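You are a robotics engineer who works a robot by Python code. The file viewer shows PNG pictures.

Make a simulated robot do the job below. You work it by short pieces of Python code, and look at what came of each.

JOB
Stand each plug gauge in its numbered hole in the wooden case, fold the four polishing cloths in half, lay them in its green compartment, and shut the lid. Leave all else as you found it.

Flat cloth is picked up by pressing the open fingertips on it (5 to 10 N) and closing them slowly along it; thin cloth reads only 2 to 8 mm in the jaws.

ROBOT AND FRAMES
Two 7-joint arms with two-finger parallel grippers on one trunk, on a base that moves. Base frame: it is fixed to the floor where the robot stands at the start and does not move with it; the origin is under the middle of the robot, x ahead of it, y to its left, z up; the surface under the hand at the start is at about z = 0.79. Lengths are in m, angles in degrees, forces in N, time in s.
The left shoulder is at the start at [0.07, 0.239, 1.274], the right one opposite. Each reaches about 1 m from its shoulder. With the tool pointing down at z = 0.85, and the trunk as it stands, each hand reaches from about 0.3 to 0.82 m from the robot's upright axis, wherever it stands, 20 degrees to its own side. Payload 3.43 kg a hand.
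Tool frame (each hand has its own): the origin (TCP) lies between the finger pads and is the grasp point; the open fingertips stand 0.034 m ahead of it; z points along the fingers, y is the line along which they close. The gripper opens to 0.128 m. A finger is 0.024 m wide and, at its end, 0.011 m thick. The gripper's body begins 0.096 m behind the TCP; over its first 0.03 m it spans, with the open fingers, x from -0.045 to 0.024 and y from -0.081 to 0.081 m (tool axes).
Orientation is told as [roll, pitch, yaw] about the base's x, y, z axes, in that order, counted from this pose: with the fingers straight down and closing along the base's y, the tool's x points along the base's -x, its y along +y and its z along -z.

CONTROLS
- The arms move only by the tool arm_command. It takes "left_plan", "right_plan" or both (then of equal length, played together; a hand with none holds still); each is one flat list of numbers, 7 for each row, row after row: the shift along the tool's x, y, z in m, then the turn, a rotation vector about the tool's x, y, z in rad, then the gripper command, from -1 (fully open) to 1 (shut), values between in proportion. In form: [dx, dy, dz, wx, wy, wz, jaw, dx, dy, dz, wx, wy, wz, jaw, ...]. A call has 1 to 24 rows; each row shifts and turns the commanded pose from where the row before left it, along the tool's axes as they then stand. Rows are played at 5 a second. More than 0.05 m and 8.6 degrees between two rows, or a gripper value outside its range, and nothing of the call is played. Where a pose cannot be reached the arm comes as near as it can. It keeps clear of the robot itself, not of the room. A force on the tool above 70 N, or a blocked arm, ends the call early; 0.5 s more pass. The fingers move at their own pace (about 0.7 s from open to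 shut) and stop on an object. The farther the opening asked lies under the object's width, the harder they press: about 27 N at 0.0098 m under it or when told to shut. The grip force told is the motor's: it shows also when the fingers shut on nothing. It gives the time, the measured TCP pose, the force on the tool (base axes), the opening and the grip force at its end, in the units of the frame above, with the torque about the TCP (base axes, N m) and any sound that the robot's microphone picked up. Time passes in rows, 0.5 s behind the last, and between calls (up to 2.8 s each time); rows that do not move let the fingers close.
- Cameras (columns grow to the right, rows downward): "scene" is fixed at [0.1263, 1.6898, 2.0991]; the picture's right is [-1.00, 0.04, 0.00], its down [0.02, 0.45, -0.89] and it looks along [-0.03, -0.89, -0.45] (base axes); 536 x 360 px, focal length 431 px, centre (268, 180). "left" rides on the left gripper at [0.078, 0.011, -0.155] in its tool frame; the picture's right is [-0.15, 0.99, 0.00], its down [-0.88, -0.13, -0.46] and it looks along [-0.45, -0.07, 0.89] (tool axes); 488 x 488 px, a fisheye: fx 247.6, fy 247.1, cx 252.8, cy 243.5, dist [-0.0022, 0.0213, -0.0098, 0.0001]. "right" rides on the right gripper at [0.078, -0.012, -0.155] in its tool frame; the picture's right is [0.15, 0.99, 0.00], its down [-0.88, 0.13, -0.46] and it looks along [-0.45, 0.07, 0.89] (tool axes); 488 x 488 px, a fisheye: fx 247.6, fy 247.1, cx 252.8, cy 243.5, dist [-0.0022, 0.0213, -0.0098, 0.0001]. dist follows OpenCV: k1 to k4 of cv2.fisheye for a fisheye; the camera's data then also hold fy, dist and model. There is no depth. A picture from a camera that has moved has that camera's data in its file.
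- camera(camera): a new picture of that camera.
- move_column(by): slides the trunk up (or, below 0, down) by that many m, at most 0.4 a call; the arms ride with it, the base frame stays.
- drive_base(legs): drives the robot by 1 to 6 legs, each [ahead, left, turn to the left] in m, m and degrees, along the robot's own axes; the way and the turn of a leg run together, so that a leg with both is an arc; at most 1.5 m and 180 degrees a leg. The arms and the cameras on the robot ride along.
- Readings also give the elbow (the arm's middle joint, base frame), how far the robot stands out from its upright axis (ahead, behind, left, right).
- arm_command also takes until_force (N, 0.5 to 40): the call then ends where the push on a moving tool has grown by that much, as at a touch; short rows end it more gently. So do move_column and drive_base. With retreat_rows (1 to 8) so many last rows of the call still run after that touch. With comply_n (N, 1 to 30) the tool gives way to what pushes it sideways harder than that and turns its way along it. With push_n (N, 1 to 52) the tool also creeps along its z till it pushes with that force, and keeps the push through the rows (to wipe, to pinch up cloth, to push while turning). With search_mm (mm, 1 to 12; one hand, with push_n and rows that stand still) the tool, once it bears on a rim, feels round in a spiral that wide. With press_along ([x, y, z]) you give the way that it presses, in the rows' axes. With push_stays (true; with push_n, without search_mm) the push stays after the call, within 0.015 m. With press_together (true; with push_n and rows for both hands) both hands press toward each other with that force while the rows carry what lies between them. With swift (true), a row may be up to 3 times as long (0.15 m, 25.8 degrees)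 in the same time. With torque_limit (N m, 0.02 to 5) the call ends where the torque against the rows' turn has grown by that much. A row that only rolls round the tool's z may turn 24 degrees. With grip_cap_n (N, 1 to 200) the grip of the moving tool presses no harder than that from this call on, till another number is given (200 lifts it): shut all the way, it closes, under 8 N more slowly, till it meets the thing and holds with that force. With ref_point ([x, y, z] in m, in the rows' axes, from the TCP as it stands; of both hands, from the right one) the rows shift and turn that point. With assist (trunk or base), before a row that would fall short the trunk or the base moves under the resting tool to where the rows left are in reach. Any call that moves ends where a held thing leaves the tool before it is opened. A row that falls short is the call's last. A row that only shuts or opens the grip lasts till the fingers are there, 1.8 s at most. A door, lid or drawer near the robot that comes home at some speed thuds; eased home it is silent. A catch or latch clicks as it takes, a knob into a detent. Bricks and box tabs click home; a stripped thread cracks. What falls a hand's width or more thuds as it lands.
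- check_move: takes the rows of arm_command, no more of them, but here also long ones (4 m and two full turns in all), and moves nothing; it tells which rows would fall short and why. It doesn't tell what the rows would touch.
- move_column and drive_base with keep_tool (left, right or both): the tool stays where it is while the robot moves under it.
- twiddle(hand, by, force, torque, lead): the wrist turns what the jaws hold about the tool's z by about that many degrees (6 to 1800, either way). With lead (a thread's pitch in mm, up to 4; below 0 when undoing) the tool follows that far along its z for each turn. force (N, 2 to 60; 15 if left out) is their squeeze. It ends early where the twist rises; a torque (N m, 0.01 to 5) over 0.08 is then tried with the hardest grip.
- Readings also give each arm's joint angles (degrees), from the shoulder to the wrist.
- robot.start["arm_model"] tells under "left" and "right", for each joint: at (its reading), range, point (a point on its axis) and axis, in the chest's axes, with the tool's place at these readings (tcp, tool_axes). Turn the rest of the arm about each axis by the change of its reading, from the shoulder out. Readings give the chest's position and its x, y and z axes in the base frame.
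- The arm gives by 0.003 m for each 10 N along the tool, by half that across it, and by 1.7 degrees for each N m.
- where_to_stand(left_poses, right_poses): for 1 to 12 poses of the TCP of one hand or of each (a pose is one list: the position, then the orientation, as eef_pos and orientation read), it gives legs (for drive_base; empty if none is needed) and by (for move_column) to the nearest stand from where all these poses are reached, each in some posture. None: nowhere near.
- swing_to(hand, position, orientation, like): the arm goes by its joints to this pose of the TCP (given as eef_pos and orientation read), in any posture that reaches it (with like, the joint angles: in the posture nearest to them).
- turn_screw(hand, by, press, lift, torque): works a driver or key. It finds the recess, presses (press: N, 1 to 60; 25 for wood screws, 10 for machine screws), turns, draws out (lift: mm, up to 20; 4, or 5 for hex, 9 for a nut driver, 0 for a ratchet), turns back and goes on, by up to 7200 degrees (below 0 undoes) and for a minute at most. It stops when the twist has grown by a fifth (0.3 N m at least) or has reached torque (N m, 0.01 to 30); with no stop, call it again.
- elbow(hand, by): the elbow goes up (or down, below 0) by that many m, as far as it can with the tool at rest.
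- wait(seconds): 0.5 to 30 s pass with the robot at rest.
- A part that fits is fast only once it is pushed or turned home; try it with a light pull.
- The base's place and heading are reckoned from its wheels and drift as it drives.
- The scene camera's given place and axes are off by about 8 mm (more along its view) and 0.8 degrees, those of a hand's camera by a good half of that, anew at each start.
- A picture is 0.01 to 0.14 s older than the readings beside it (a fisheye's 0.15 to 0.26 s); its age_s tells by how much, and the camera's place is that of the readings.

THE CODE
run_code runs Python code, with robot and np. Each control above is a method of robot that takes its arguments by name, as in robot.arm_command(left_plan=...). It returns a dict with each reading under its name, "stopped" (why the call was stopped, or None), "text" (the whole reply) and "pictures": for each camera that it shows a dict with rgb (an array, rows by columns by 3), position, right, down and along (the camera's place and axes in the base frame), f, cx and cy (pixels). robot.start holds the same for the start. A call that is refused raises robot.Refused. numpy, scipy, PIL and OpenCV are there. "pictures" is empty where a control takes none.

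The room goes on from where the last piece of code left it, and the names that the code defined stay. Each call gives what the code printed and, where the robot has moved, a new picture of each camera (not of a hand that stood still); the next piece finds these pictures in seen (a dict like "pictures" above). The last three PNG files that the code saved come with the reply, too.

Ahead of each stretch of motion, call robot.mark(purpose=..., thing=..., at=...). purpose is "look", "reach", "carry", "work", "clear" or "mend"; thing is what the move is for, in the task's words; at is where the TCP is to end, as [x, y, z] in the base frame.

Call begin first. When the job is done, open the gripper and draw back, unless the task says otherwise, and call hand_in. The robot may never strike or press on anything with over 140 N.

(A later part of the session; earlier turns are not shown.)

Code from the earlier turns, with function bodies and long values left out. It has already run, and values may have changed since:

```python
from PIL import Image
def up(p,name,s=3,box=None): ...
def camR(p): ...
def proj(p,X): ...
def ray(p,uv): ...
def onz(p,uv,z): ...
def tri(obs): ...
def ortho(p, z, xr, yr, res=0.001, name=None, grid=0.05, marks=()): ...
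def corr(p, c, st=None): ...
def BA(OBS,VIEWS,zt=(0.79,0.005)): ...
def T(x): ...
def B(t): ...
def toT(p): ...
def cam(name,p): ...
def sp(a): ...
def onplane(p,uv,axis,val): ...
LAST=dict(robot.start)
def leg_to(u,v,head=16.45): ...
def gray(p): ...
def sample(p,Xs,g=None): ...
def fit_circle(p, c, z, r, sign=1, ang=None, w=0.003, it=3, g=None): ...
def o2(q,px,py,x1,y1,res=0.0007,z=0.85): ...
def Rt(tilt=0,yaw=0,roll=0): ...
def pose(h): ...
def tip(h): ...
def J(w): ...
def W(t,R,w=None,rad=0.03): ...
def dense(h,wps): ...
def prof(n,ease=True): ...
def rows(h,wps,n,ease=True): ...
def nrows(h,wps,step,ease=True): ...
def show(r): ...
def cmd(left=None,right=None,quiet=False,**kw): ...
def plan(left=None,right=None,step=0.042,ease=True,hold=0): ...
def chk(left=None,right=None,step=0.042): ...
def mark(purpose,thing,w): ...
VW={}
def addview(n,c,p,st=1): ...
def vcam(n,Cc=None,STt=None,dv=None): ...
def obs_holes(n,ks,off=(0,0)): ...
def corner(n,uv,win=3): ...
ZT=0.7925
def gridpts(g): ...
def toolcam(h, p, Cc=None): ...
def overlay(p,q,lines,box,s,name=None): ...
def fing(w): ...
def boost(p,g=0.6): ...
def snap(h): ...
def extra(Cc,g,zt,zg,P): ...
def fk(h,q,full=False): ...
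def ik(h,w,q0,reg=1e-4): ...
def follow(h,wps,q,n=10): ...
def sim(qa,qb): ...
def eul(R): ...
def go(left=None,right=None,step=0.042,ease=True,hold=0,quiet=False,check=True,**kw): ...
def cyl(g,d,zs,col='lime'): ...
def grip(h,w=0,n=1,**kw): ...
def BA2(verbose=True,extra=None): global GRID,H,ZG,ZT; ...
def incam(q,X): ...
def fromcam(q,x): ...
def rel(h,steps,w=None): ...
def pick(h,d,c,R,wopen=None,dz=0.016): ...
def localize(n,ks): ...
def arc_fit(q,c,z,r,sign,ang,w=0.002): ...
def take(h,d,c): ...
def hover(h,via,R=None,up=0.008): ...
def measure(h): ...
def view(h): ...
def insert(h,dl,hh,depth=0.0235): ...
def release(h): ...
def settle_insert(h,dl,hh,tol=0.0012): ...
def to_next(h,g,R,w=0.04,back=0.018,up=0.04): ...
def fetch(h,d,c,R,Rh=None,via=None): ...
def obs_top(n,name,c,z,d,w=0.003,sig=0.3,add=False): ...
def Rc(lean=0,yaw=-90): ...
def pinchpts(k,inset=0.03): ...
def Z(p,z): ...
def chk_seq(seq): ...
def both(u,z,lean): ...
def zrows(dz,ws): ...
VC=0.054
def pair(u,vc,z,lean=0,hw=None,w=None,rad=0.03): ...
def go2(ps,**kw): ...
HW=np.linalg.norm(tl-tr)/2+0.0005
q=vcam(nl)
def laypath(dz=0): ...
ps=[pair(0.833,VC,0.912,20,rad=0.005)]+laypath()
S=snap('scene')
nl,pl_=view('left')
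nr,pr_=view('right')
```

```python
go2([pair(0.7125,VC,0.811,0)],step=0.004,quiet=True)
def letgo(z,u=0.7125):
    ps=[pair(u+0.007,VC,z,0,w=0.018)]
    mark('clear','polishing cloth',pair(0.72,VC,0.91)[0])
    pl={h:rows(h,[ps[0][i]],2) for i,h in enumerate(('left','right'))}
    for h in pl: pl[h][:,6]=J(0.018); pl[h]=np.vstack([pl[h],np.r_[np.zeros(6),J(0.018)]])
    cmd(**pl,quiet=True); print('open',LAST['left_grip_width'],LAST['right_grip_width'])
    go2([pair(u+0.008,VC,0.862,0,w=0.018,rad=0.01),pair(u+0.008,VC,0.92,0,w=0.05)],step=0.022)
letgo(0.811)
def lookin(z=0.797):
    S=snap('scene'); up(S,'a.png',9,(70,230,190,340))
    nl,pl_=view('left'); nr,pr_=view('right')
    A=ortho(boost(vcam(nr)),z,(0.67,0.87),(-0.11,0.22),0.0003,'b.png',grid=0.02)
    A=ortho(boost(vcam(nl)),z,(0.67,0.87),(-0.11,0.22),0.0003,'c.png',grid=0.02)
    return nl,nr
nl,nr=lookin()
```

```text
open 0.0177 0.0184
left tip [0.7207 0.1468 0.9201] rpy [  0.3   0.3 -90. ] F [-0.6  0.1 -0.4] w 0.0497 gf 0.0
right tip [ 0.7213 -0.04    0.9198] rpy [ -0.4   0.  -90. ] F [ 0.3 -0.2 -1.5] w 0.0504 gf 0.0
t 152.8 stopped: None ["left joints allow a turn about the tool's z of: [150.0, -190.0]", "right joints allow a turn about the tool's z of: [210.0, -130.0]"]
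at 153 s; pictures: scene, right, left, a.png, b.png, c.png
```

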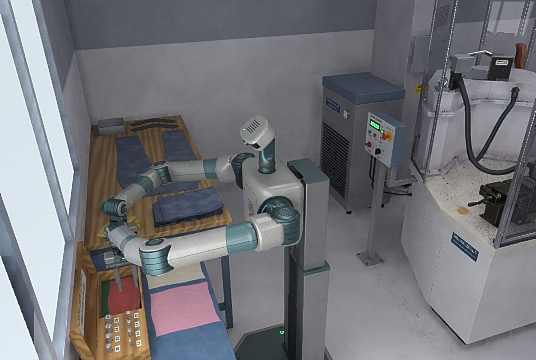

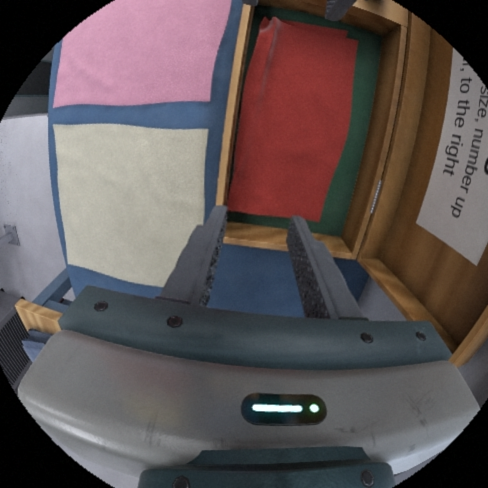

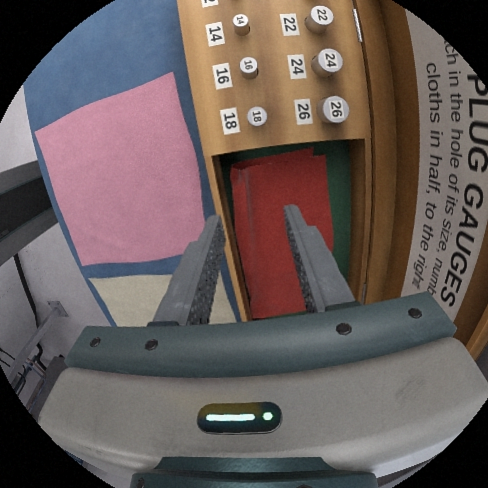

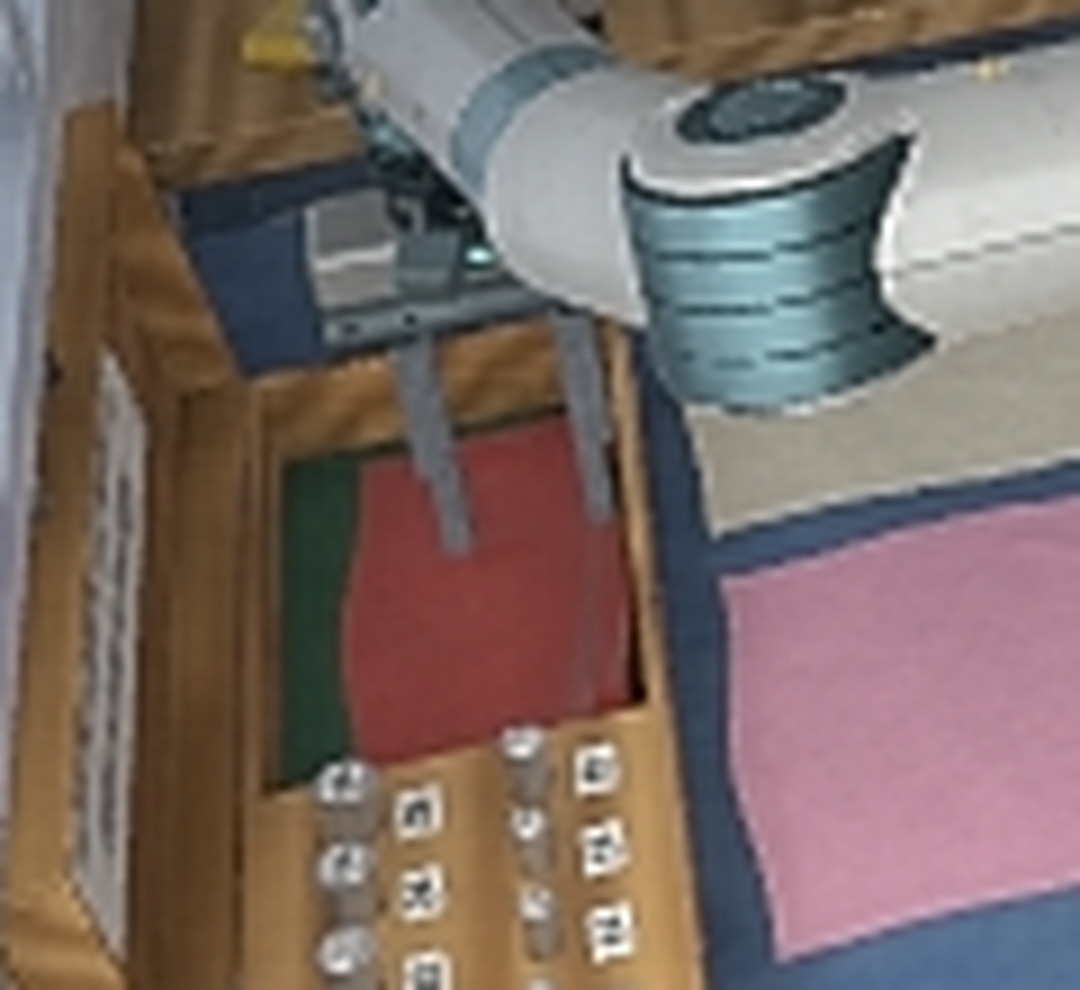

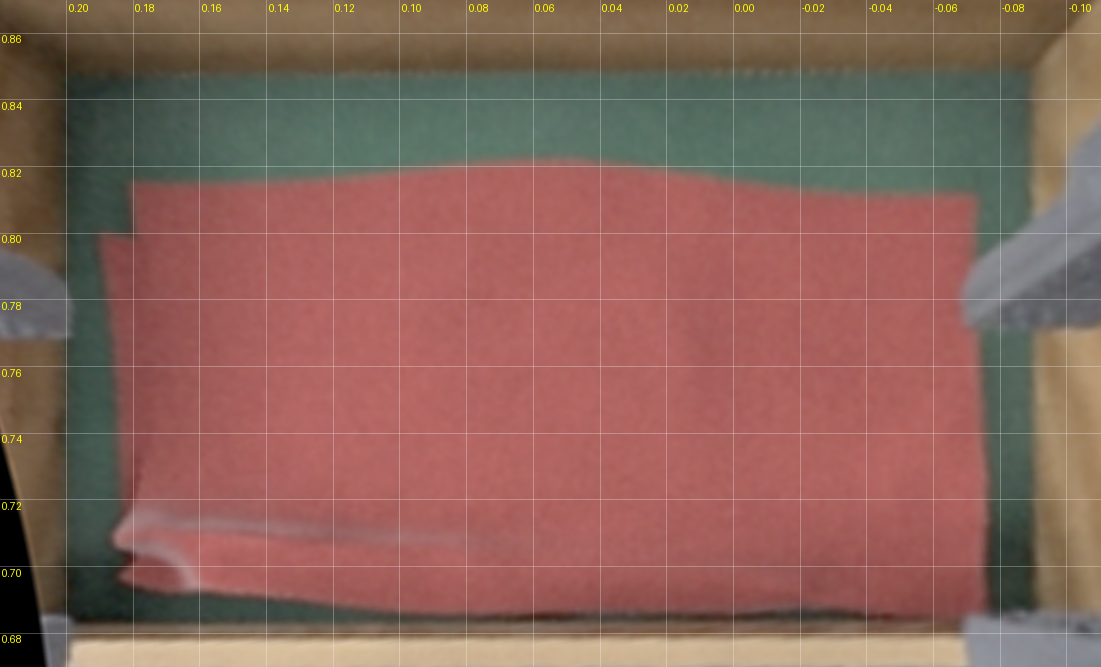

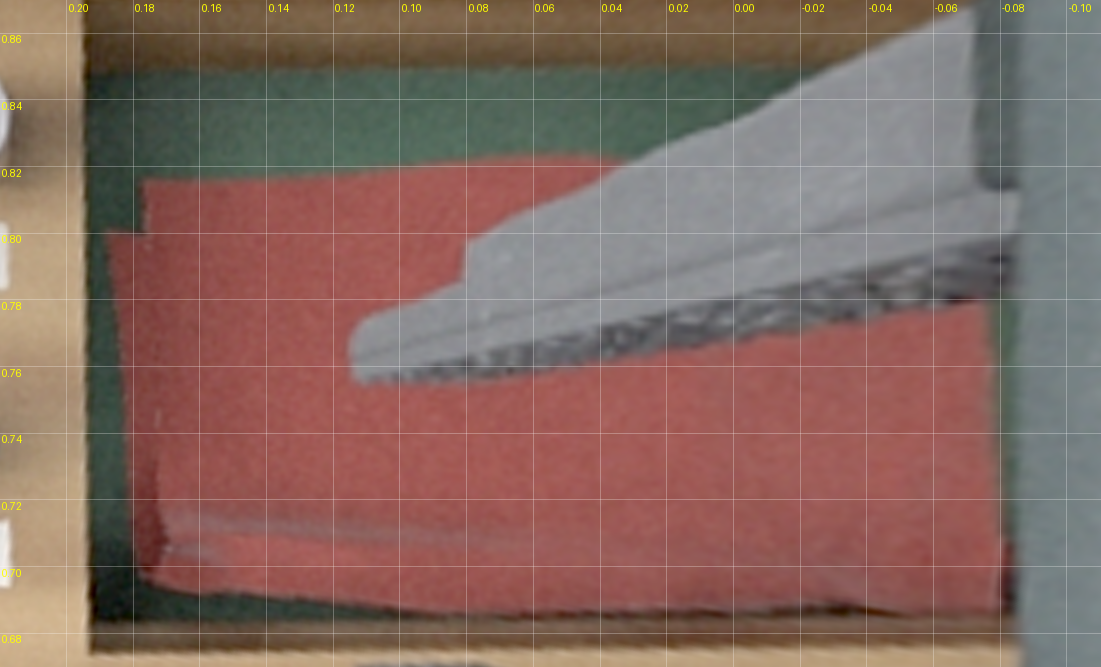

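```python
WO=0.045
def approach(k,name,du=0.004,via=True):
    a,b,ang=pinchpts(k); a=a+[du,0,0]; b=b+[du,0,0]; R=Rc(0,-90+ang); out=[]
    for h,p in (('left',a),('right',b)):
        t=tip(h); w=[]
        if via: w.append(W((p[0]+0.06,p[1]+0.25*(t[1]-p[1]),0.905),R,WO,rad=0.06))
        w+=[W(Z(p,0.835),R,WO,rad=0.02),W(Z(p,0.802),R,WO)]; out.append(w)
    mark('reach',name+' polishing cloth',out[1][-1]); go(*out)
    nl,_=view('left'); nr,_=view('right'); vc=(a[1]+b[1])/2
    tl,tr=tip('left'),tip('right')
    A=ortho(vcam(nl),ZT+0.002,(0.37,0.68),(vc-0.16,vc+0.16),0.0005,'a.png',grid=0.02,marks=[tl,tr])
    A=ortho(vcam(nr),ZT+0.002,(0.37,0.68),(vc-0.16,vc+0.16),0.0005,'b.png',grid=0.02,marks=[tl,tr])
def pinch(name):
    mark('reach',name+' polishing cloth',W(Z(tip('right'),0.791),Rc()))
    x=zrows([0.004,0.004,0,0,0],[WO]*5); cmd(x,x,push_n=7,quiet=True)
    F=[LAST[h+'_wrist_force'][2] for h in ('left','right')]; print('press',F)
    if min(F)<3: return False
    x=zrows([0]*5,[0.037,0.029,0.021,0.0135,0]); cmd(x,x,push_n=7)
    return min(LAST['left_finger_force'],LAST['right_finger_force'])>20
approach('p','pink')
```

```text
left tip [0.5256 0.2808 0.8029] rpy [  0.    0.  -89.4] F [-0.2  0.6  0.5] w 0.0467 gf 0.2
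right tip [0.5279 0.0904 0.8021] rpy [ -0.1  -0.2 -89.2] F [ 0.5 -0.   0. ] w 0.0444 gf 0.1
t 155.6 stopped: None ["left joints allow a turn about the tool's z of: [200.0, -190.0]", "right joints allow a turn about the tool's z of: [190.0, -190.0]"]
at 156 s; pictures: scene, right, left, a.png, b.png
```

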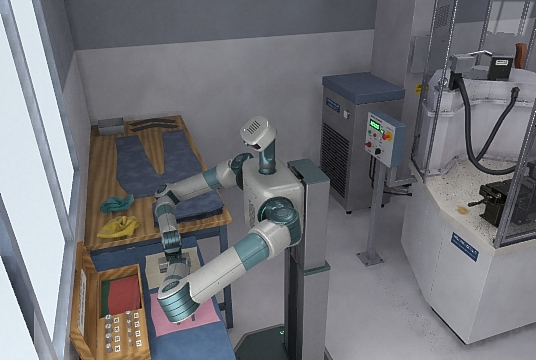

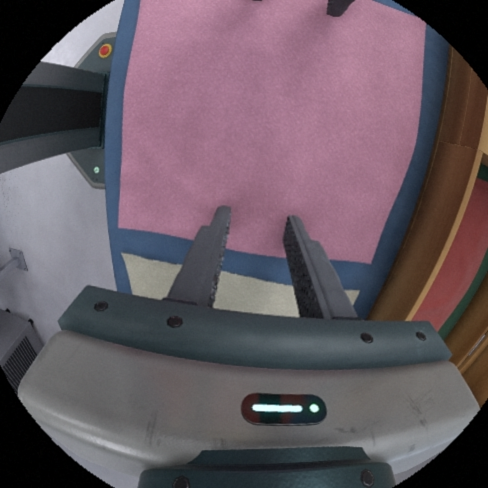

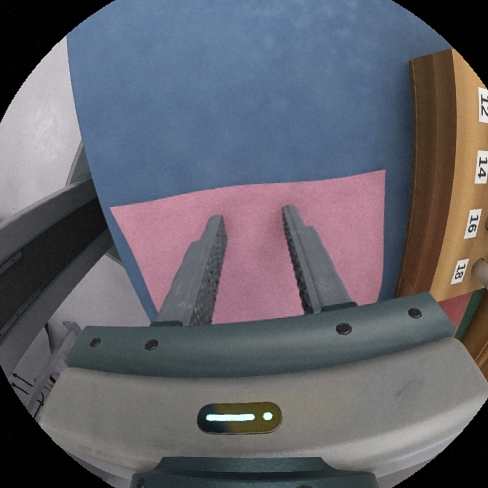

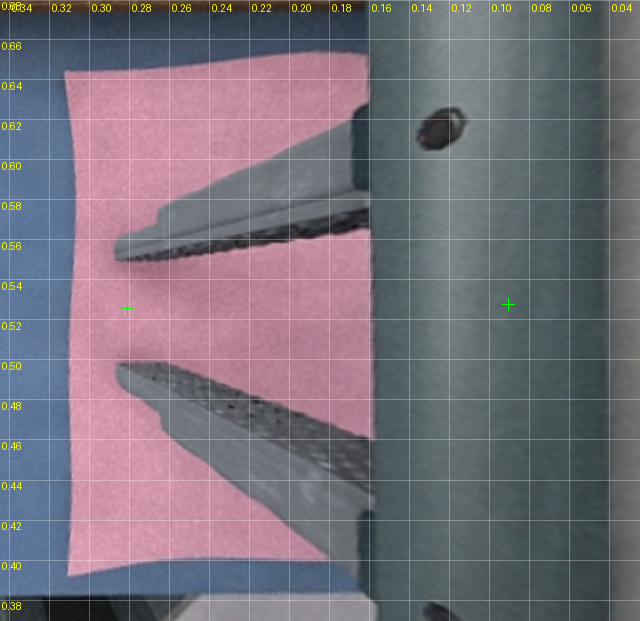

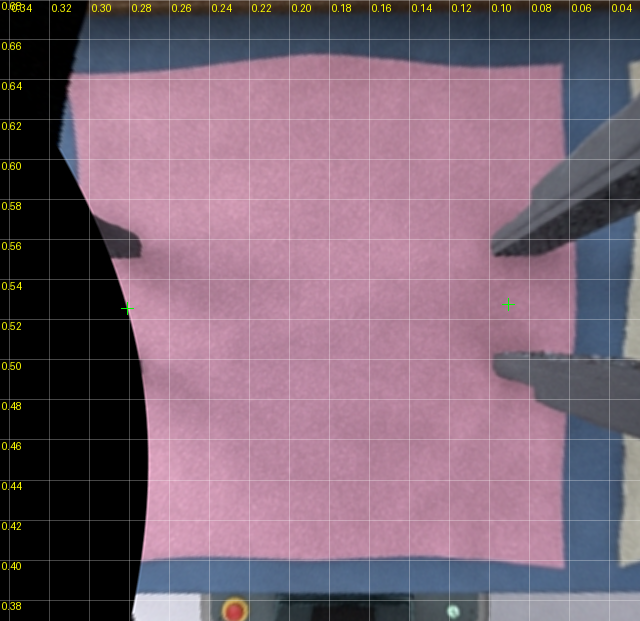

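```python
ok=pinch('pink'); print(ok)
def ridge():
    nl,pl_=view('left'); nr,pr_=view('right'); tl,tr=tip('left'),tip('right'); vc=(tl[1]+tr[1])/2
    ortho(vcam(nr),ZT+0.002,(0.39,0.66),(vc-0.16,vc+0.16),0.0004,'a.png',grid=0.02,marks=[tl,tr])
    ortho(vcam(nl),ZT+0.002,(0.39,0.66),(vc-0.05,vc+0.16),0.0004,'b.png',grid=0.02,marks=[tl,tr])
ridge()
```

```text
press [8.9, 9.9]
left tip [0.5251 0.2791 0.7913] rpy [  0.1  -0.1 -89.4] F [0.2 0.9 7.4] w 0.0076 gf 11.4
right tip [0.5279 0.0909 0.791 ] rpy [  0.    0.1 -89.1] F [-0.1  0.4  8. ] w 0.0064 gf 5.2
t 164.0 stopped: None ["left joints allow a turn about the tool's z of: [200.0, -190.0]", "right joints allow a turn about the tool's z of: [190.0, -190.0]"]
False
at 164 s; pictures: scene, right, left, a.png, b.png
```

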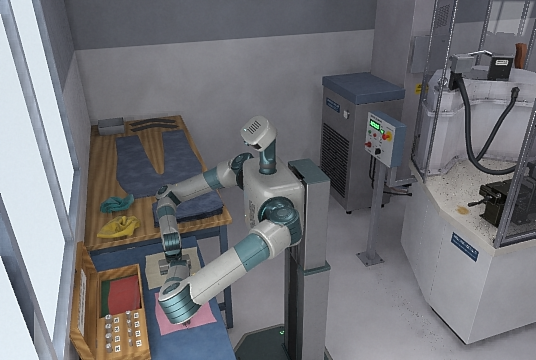

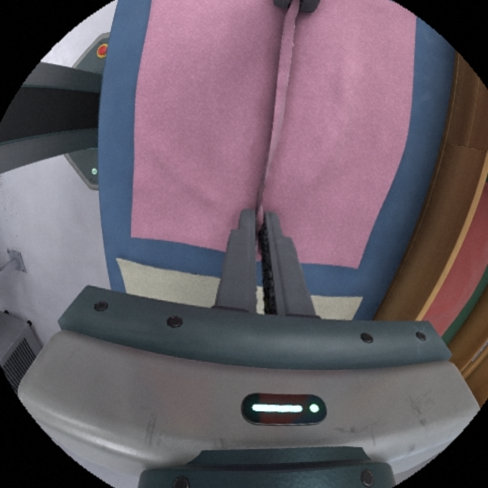

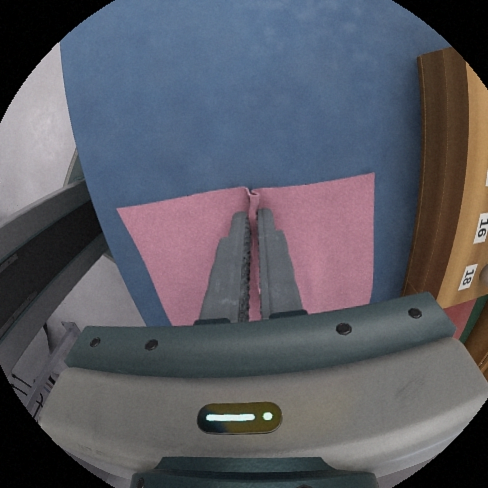

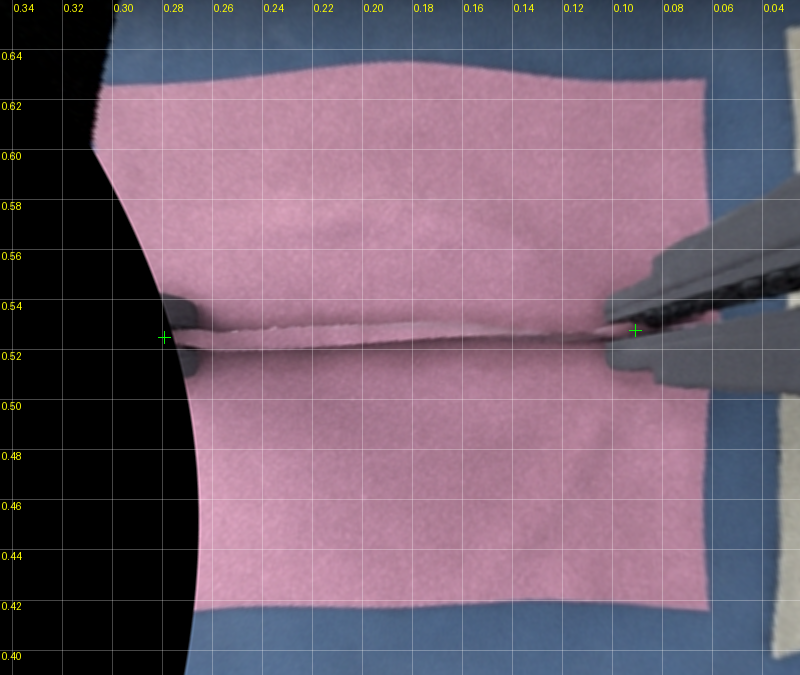

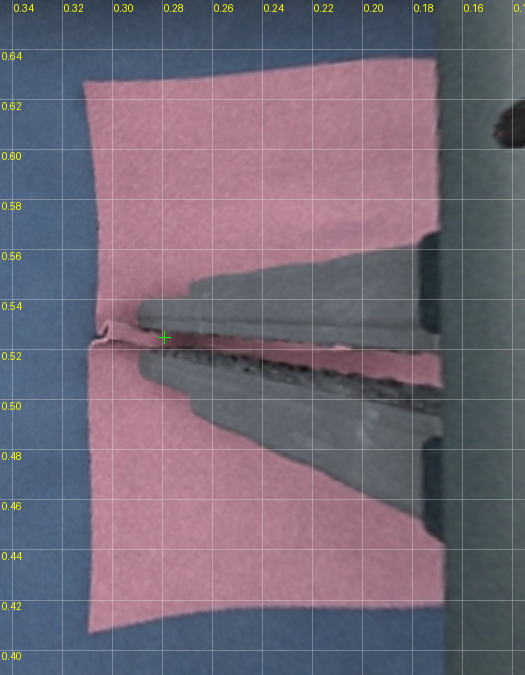

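```python
mark('mend','pink polishing cloth',W(Z(tip('right'),0.791),Rc()))
x=zrows([0,0],[0.013,0]); r=cmd(x,x)
def pinch(name):
    mark('reach',name+' polishing cloth',W(Z(tip('right'),0.791),Rc()))
    x=zrows([0.004,0.004,0,0,0],[WO]*5); cmd(x,x,push_n=7,quiet=True)
    F=[LAST[h+'_wrist_force'][2] for h in ('left','right')]; print('press',F)
    if min(F)<3: return False
    x=zrows([0]*3,[0.035,0.025,0.015]); cmd(x,x,push_n=7,quiet=True); print(LAST['left_grip_width'],LAST['right_grip_width'])
    x=zrows([0],[0]); cmd(x,x)
    return min(LAST['left_finger_force'],LAST['right_finger_force'])>20
def carry_in(name,dz=0,via=()):
    global HW
    tl,tr=tip('left'),tip('right'); HW=np.linalg.norm(tl-tr)/2+0.0005; mid=(tl+tr)/2
    ps=[pair(mid[0],mid[1],0.955,rad=0.045)]+list(via)+[pair(0.63,VC,0.98,4,rad=0.05),pair(0.72,VC,0.975,13,rad=0.05),pair(0.830,VC,0.918+dz,20)]
    mark('work','fold %s polishing cloth'%name,ps[0][0]); go2(ps,step=0.032)
    S=snap('scene'); up(S,'a.png',9,(70,230,190,340))
    nl,pl_=view('left'); nr,pr_=view('right')
    up(boost(pl_),'b.png',5,(140,80,380,300)); ortho(boost(vcam(nr)),0.81,(0.68,0.88),(-0.11,0.21),0.0003,'c.png',grid=0.02)
if min(LAST['left_finger_force'],LAST['right_finger_force'])>20: carry_in('pink',0.002)
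```

```text
left tip [0.5244 0.2788 0.7917] rpy [ -0.2  -0.1 -89.3] F [-0.7 -0.5  1.9] w 0.0023 gf 26.7
right tip [0.5279 0.0909 0.7919] rpy [ -0.3   0.  -89.1] F [0.6 1.  1.2] w 0.0023 gf 26.9
t 170.8 stopped: None ["left joints allow a turn about the tool's z of: [200.0, -190.0]", "right joints allow a turn about the tool's z of: [190.0, -190.0]"]
left tip [0.8313 0.1484 0.9168] rpy [ 20.   -0.3 -90.1] F [-0.8 -1.3  0.8] w 0.0023 gf 26.9
right tip [ 0.8287 -0.0413  0.9178] rpy [ 20.4   0.  -89.9] F [ 0.6  1.4 -0.6] w 0.0023 gf 27.4
t 175.6 stopped: None ["left joints allow a turn about the tool's z of: [160.0, -230.0]", "right joints allow a turn about the tool's z of: [240.0, -140.0]"]
at 176 s; pictures: scene, right, left, a.png, b.png, c.png
```

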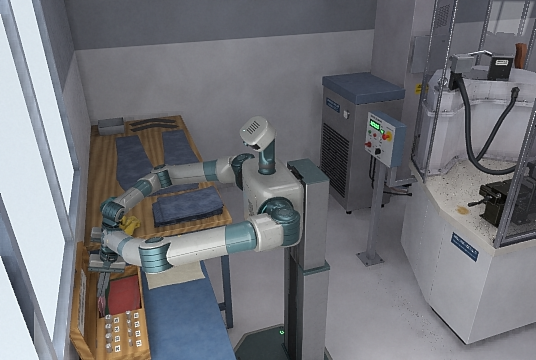

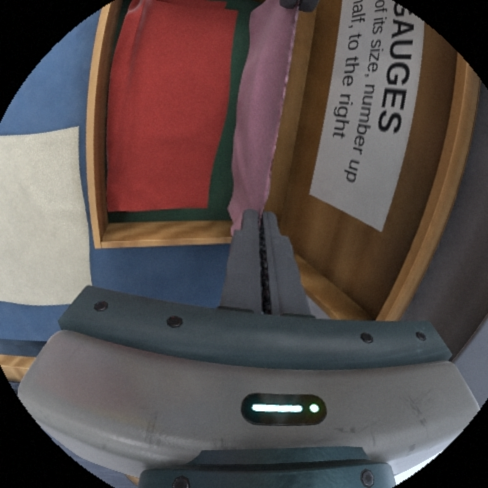

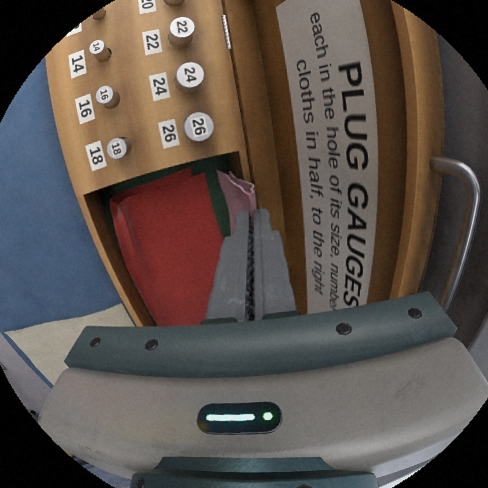

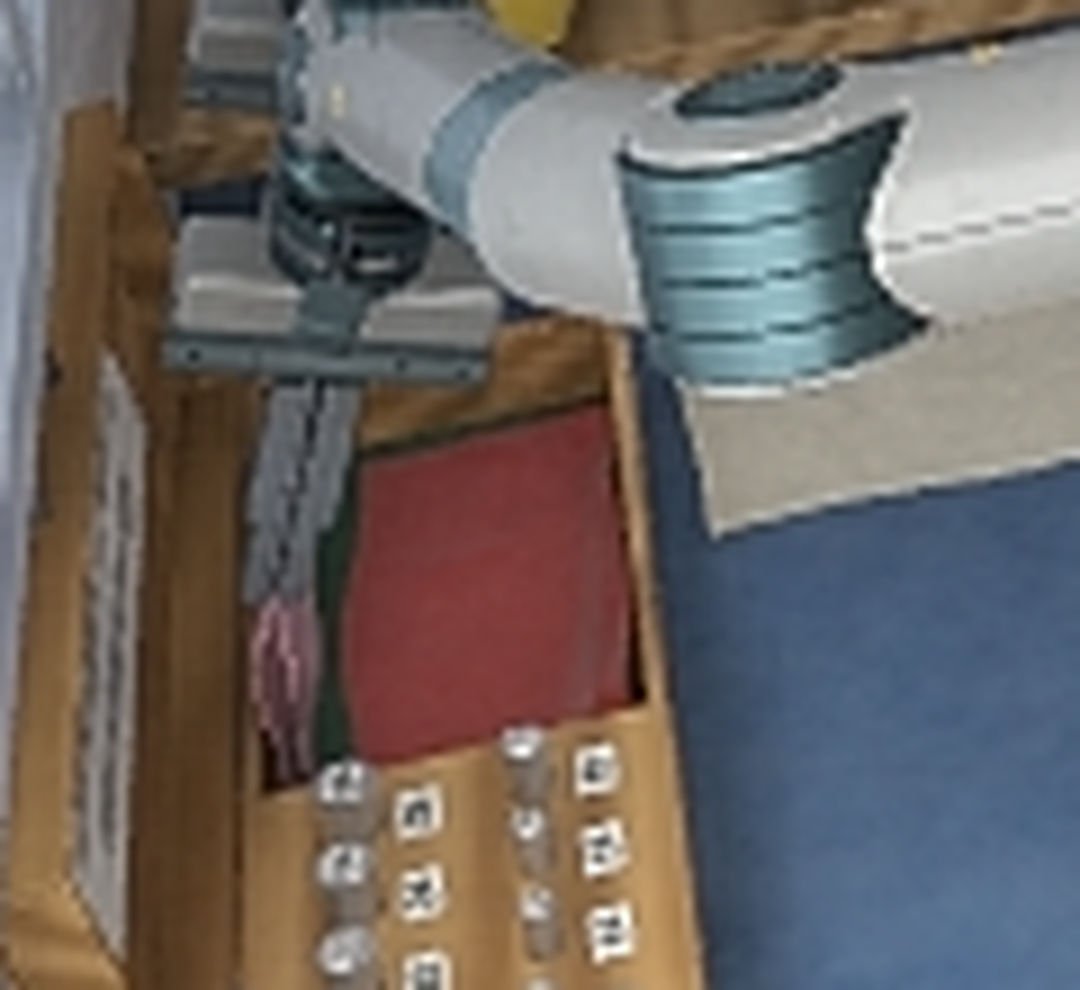

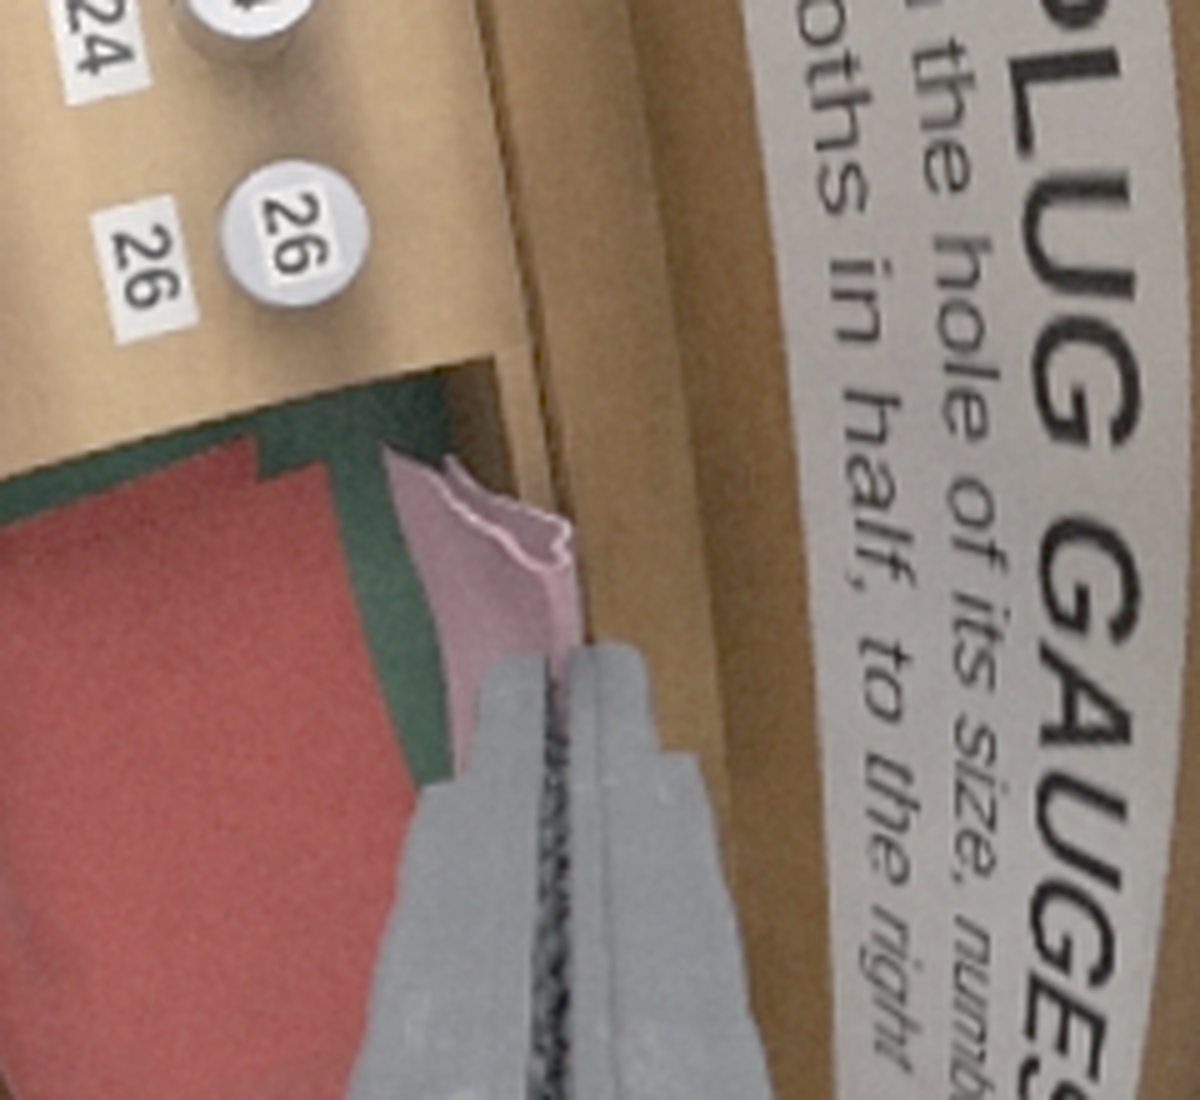

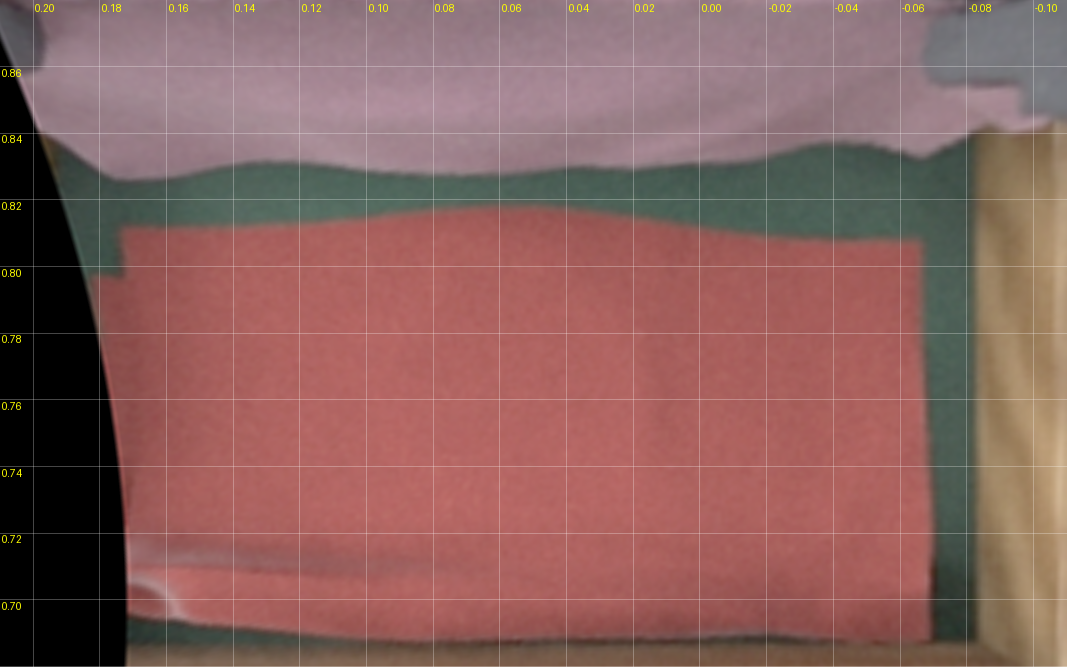

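```python
def lay(name,dz=0,ue=0.722):
    ps=[pair(0.826,VC,0.903+dz,20,rad=0.008),pair(0.808,VC,0.890+dz,18,rad=0.015),pair(0.775,VC,0.864+dz,13,rad=0.02),pair(0.745,VC,0.834+dz,7,rad=0.02),pair(ue,VC,0.816+dz,3)]
    mark('carry',name+' polishing cloth',ps[-1][0]); go2(ps,step=0.011)
    nl,pl_=view('left'); nr,pr_=view('right')
    ortho(boost(vcam(nr)),0.80+dz,(0.67,0.87),(-0.11,0.21),0.0003,'c.png',grid=0.02)
    up(boost(pl_),'b.png',5,(180,100,420,320))
lay('pink')
```

```text
left tip [0.7219 0.149  0.8164] rpy [  3.2   0.3 -90.2] F [ 0.3 -0.9  0.2] w 0.0023 gf 26.9
right tip [ 0.7227 -0.0407  0.8162] rpy [  3.3   0.  -90. ] F [ 1.1  1.2 -1.2] w 0.0023 gf 26.9
t 179.5 stopped: None ["left joints allow a turn about the tool's z of: [150.0, -190.0]", "right joints allow a turn about the tool's z of: [230.0, -140.0]"]
at 180 s; pictures: scene, right, left, c.png, b.png
```

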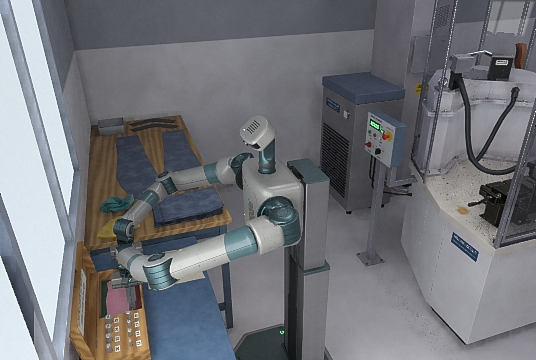

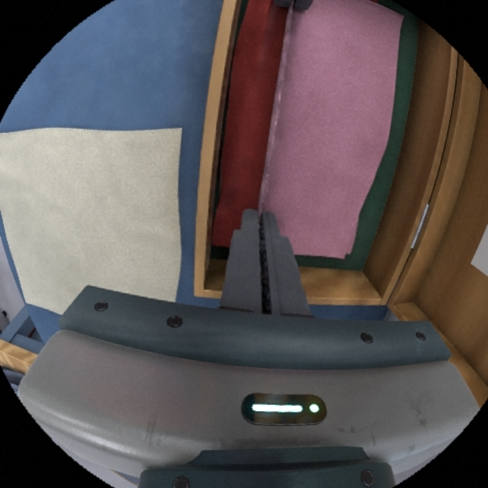

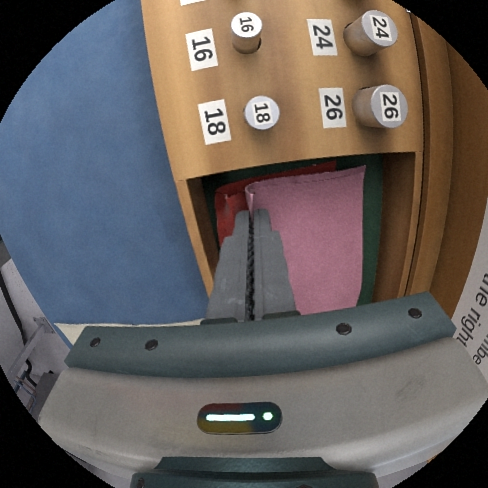

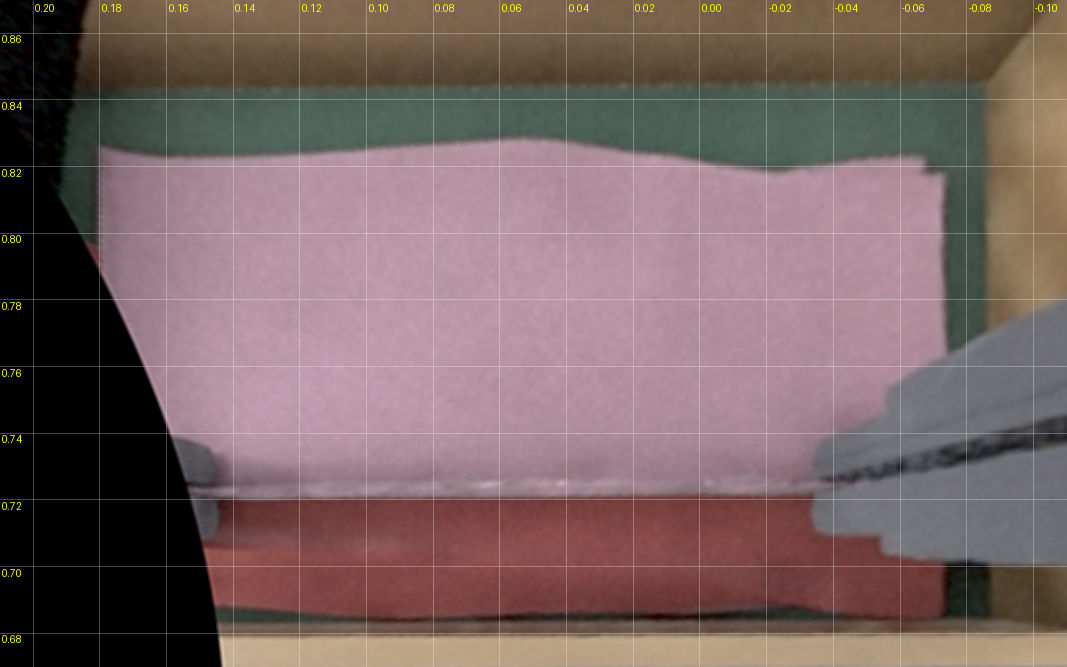

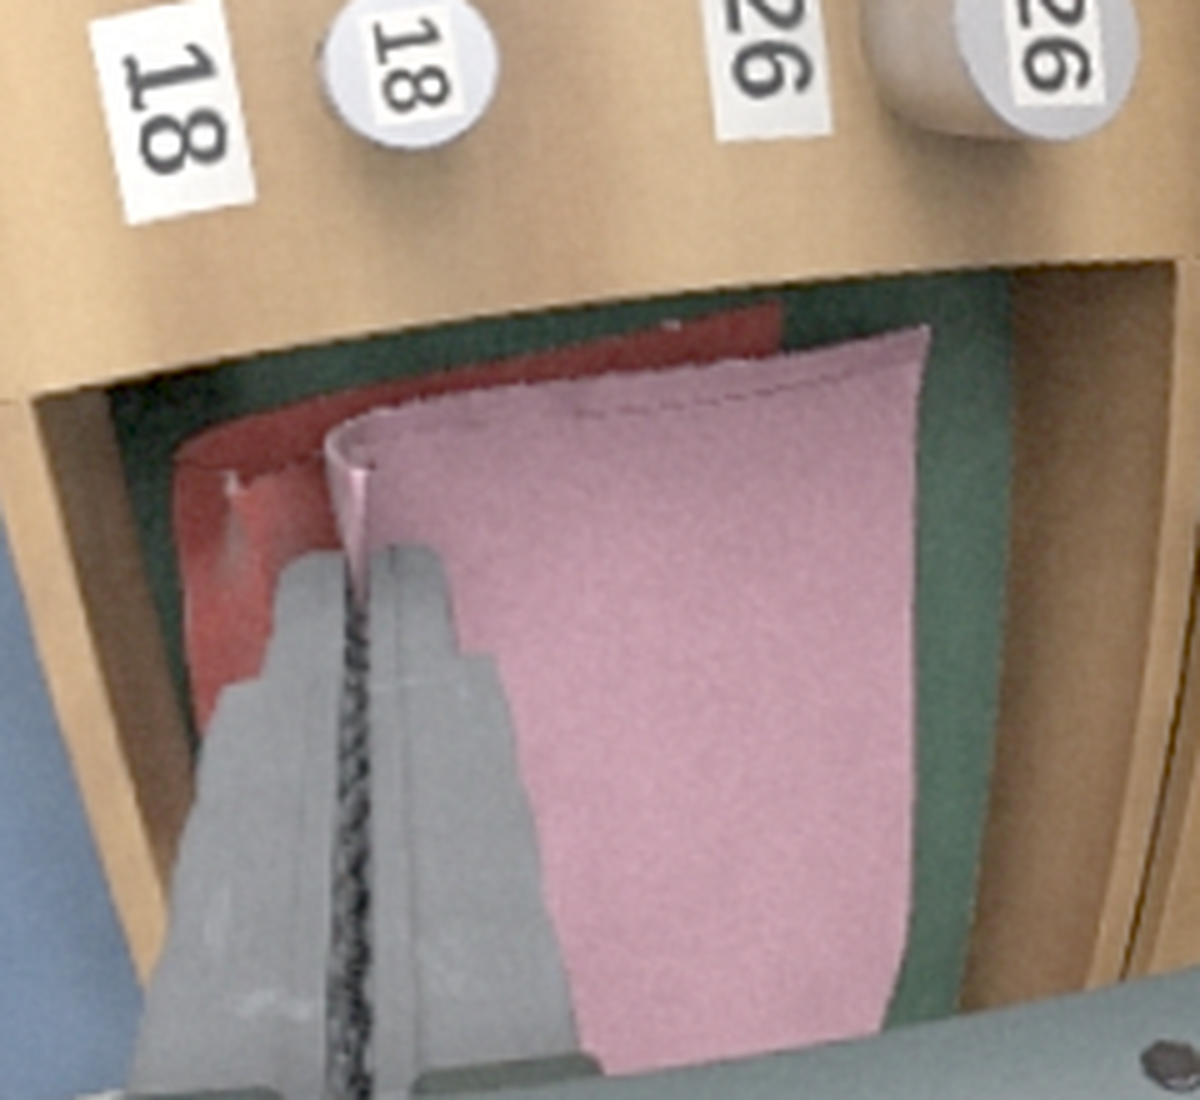

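```python
def letgo(name):
    mark('clear',name+' polishing cloth',pair(0.72,VC,0.92)[0])
    u=(tip('left')[0]+tip('right')[0])/2
    x=zrows([0],[0.018]); cmd(x,x,quiet=True); print('open',LAST['left_grip_width'],LAST['right_grip_width'])
    go2([pair(u,VC,0.865,2,w=0.018,rad=0.01),pair(u-0.005,VC,0.92,0,w=WO)],step=0.025)
letgo('pink'); nl,nr=lookin(0.80)
```

```text
open 0.0182 0.0184
left tip [0.7185 0.1484 0.92  ] rpy [  0.   -0.2 -89.8] F [-0.4  0.4 -0.8] w 0.0453 gf 0.1
right tip [ 0.7181 -0.0397  0.9203] rpy [ -0.1  -0.1 -90. ] F [ 0.2 -0.3 -1.5] w 0.0455 gf 0.1
t 182.0 stopped: None ["left joints allow a turn about the tool's z of: [150.0, -190.0]", "right joints allow a turn about the tool's z of: [210.0, -130.0]"]
at 182 s; pictures: scene, right, left, a.png, b.png, c.png
```

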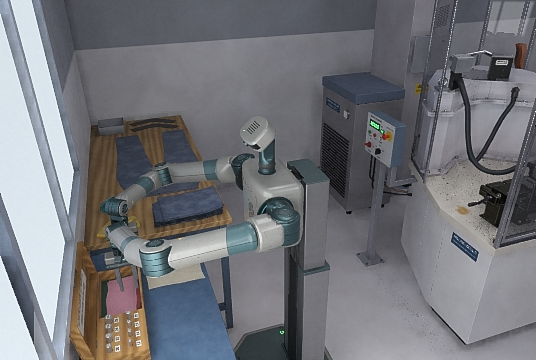

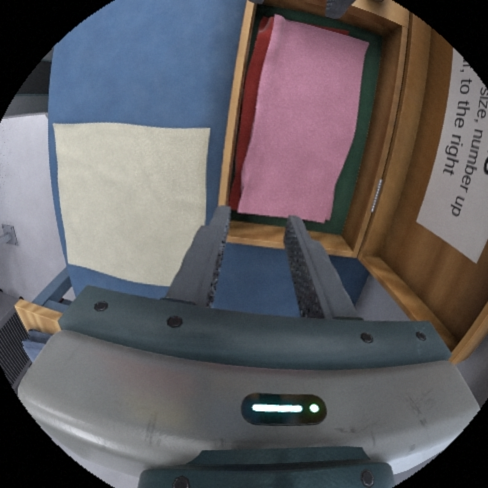

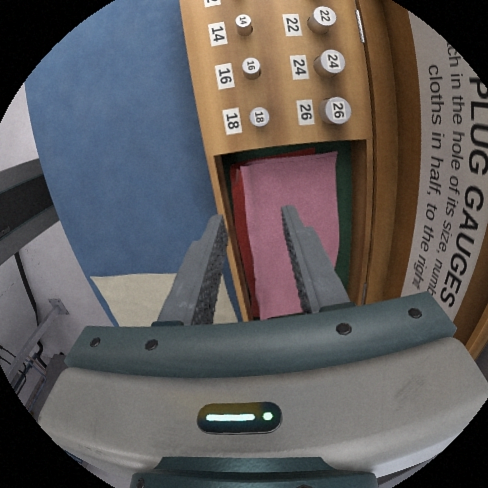

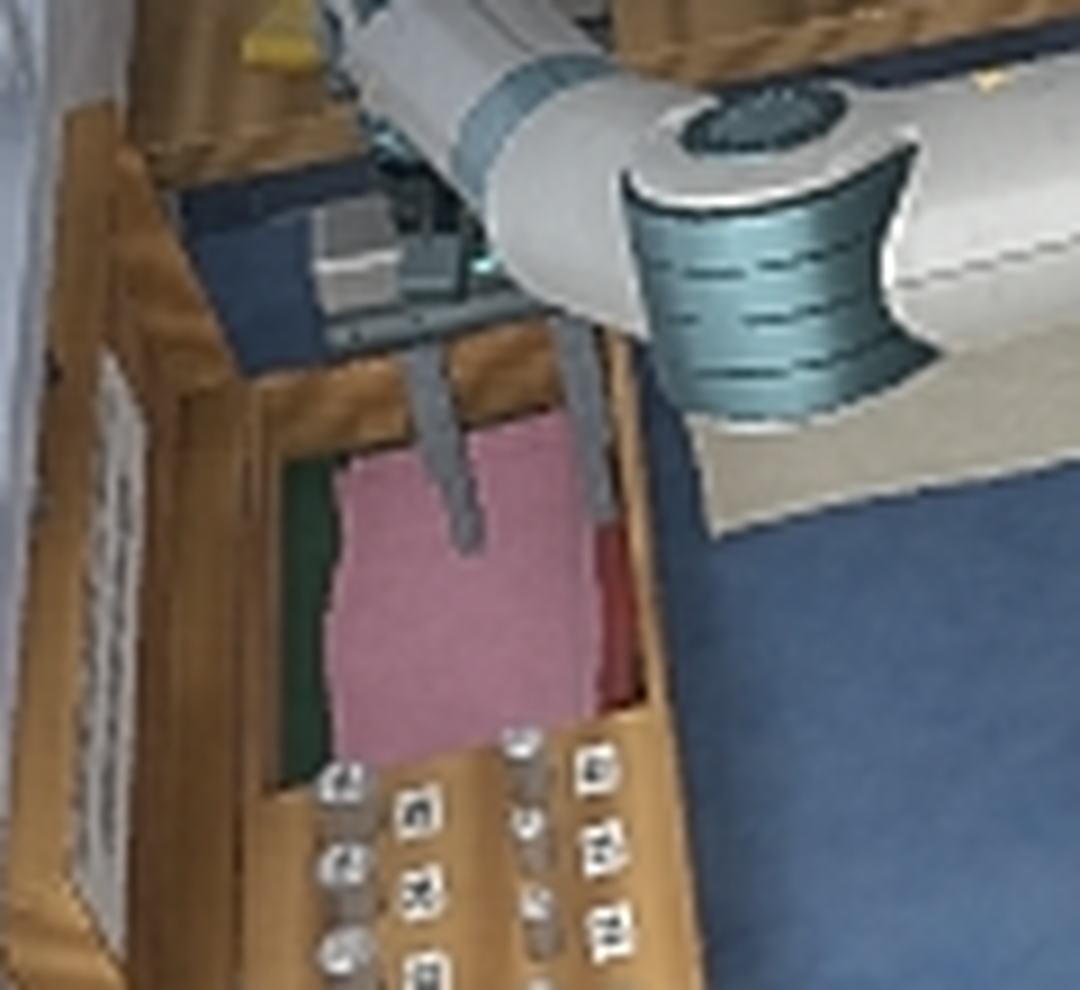

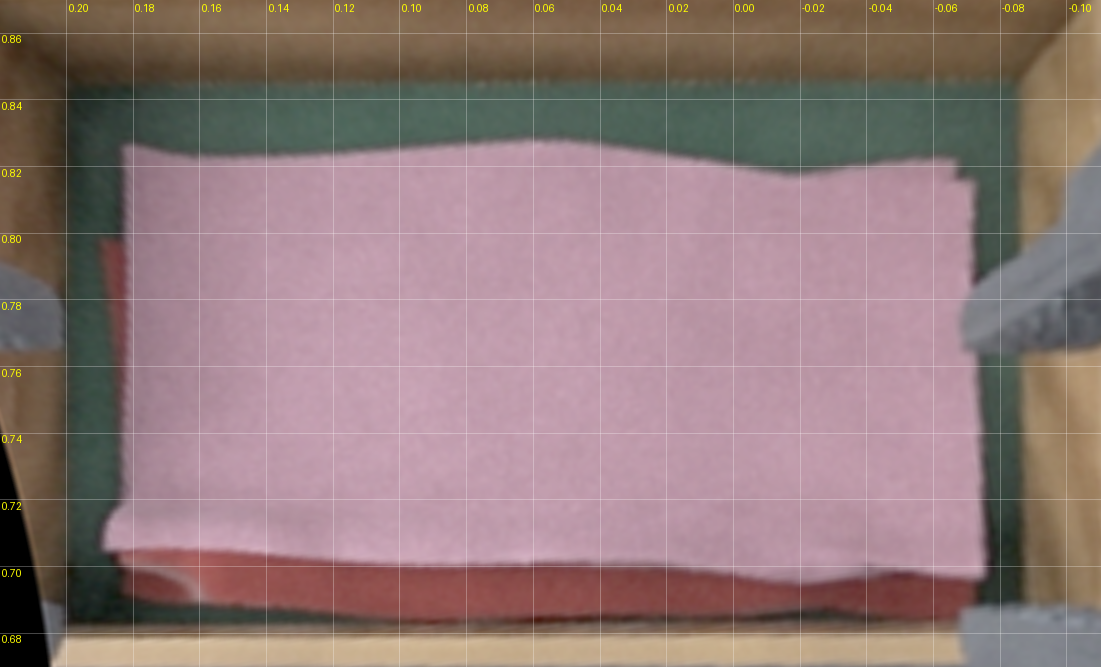

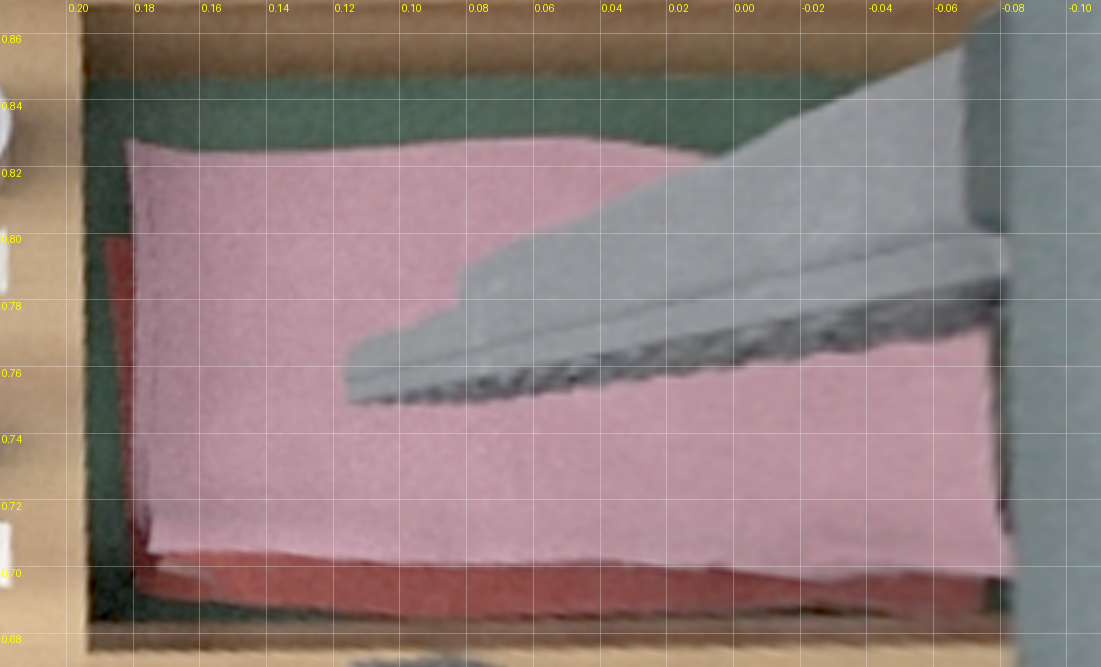

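```python
approach('b','beige',du=0.003)
Image.open('a.png').save('d.png')
ok=pinch('beige'); print(ok); ridge()
```

```text
left tip [0.5282 0.0002 0.8027] rpy [ -0.1   0.  -91. ] F [-0.1  0.6  0.7] w 0.0453 gf 0.1
right tip [ 0.5239 -0.1887  0.8023] rpy [  0.1  -0.1 -91. ] F [ 0.   0.1 -0.4] w 0.0455 gf 0.1
t 184.3 stopped: None ["left joints allow a turn about the tool's z of: [180.0, -180.0]", "right joints allow a turn about the tool's z of: [210.0, -140.0]"]
press [10.2, 9.7]
0.015 0.0154
left tip [ 0.5285 -0.0002  0.7912] rpy [  0.   -0.2 -91. ] F [-0.8  0.4  7.4] w 0.0053 gf 3.1
right tip [ 0.5247 -0.1891  0.7909] rpy [  0.1   0.1 -91.5] F [1.4 0.8 6.8] w 0.0069 gf 5.8
t 192.2 stopped: None ["left joints allow a turn about the tool's z of: [180.0, -190.0]", "right joints allow a turn about the tool's z of: [210.0, -140.0]"]
False
at 192 s; pictures: scene, right, left, d.png, a.png, b.png
```

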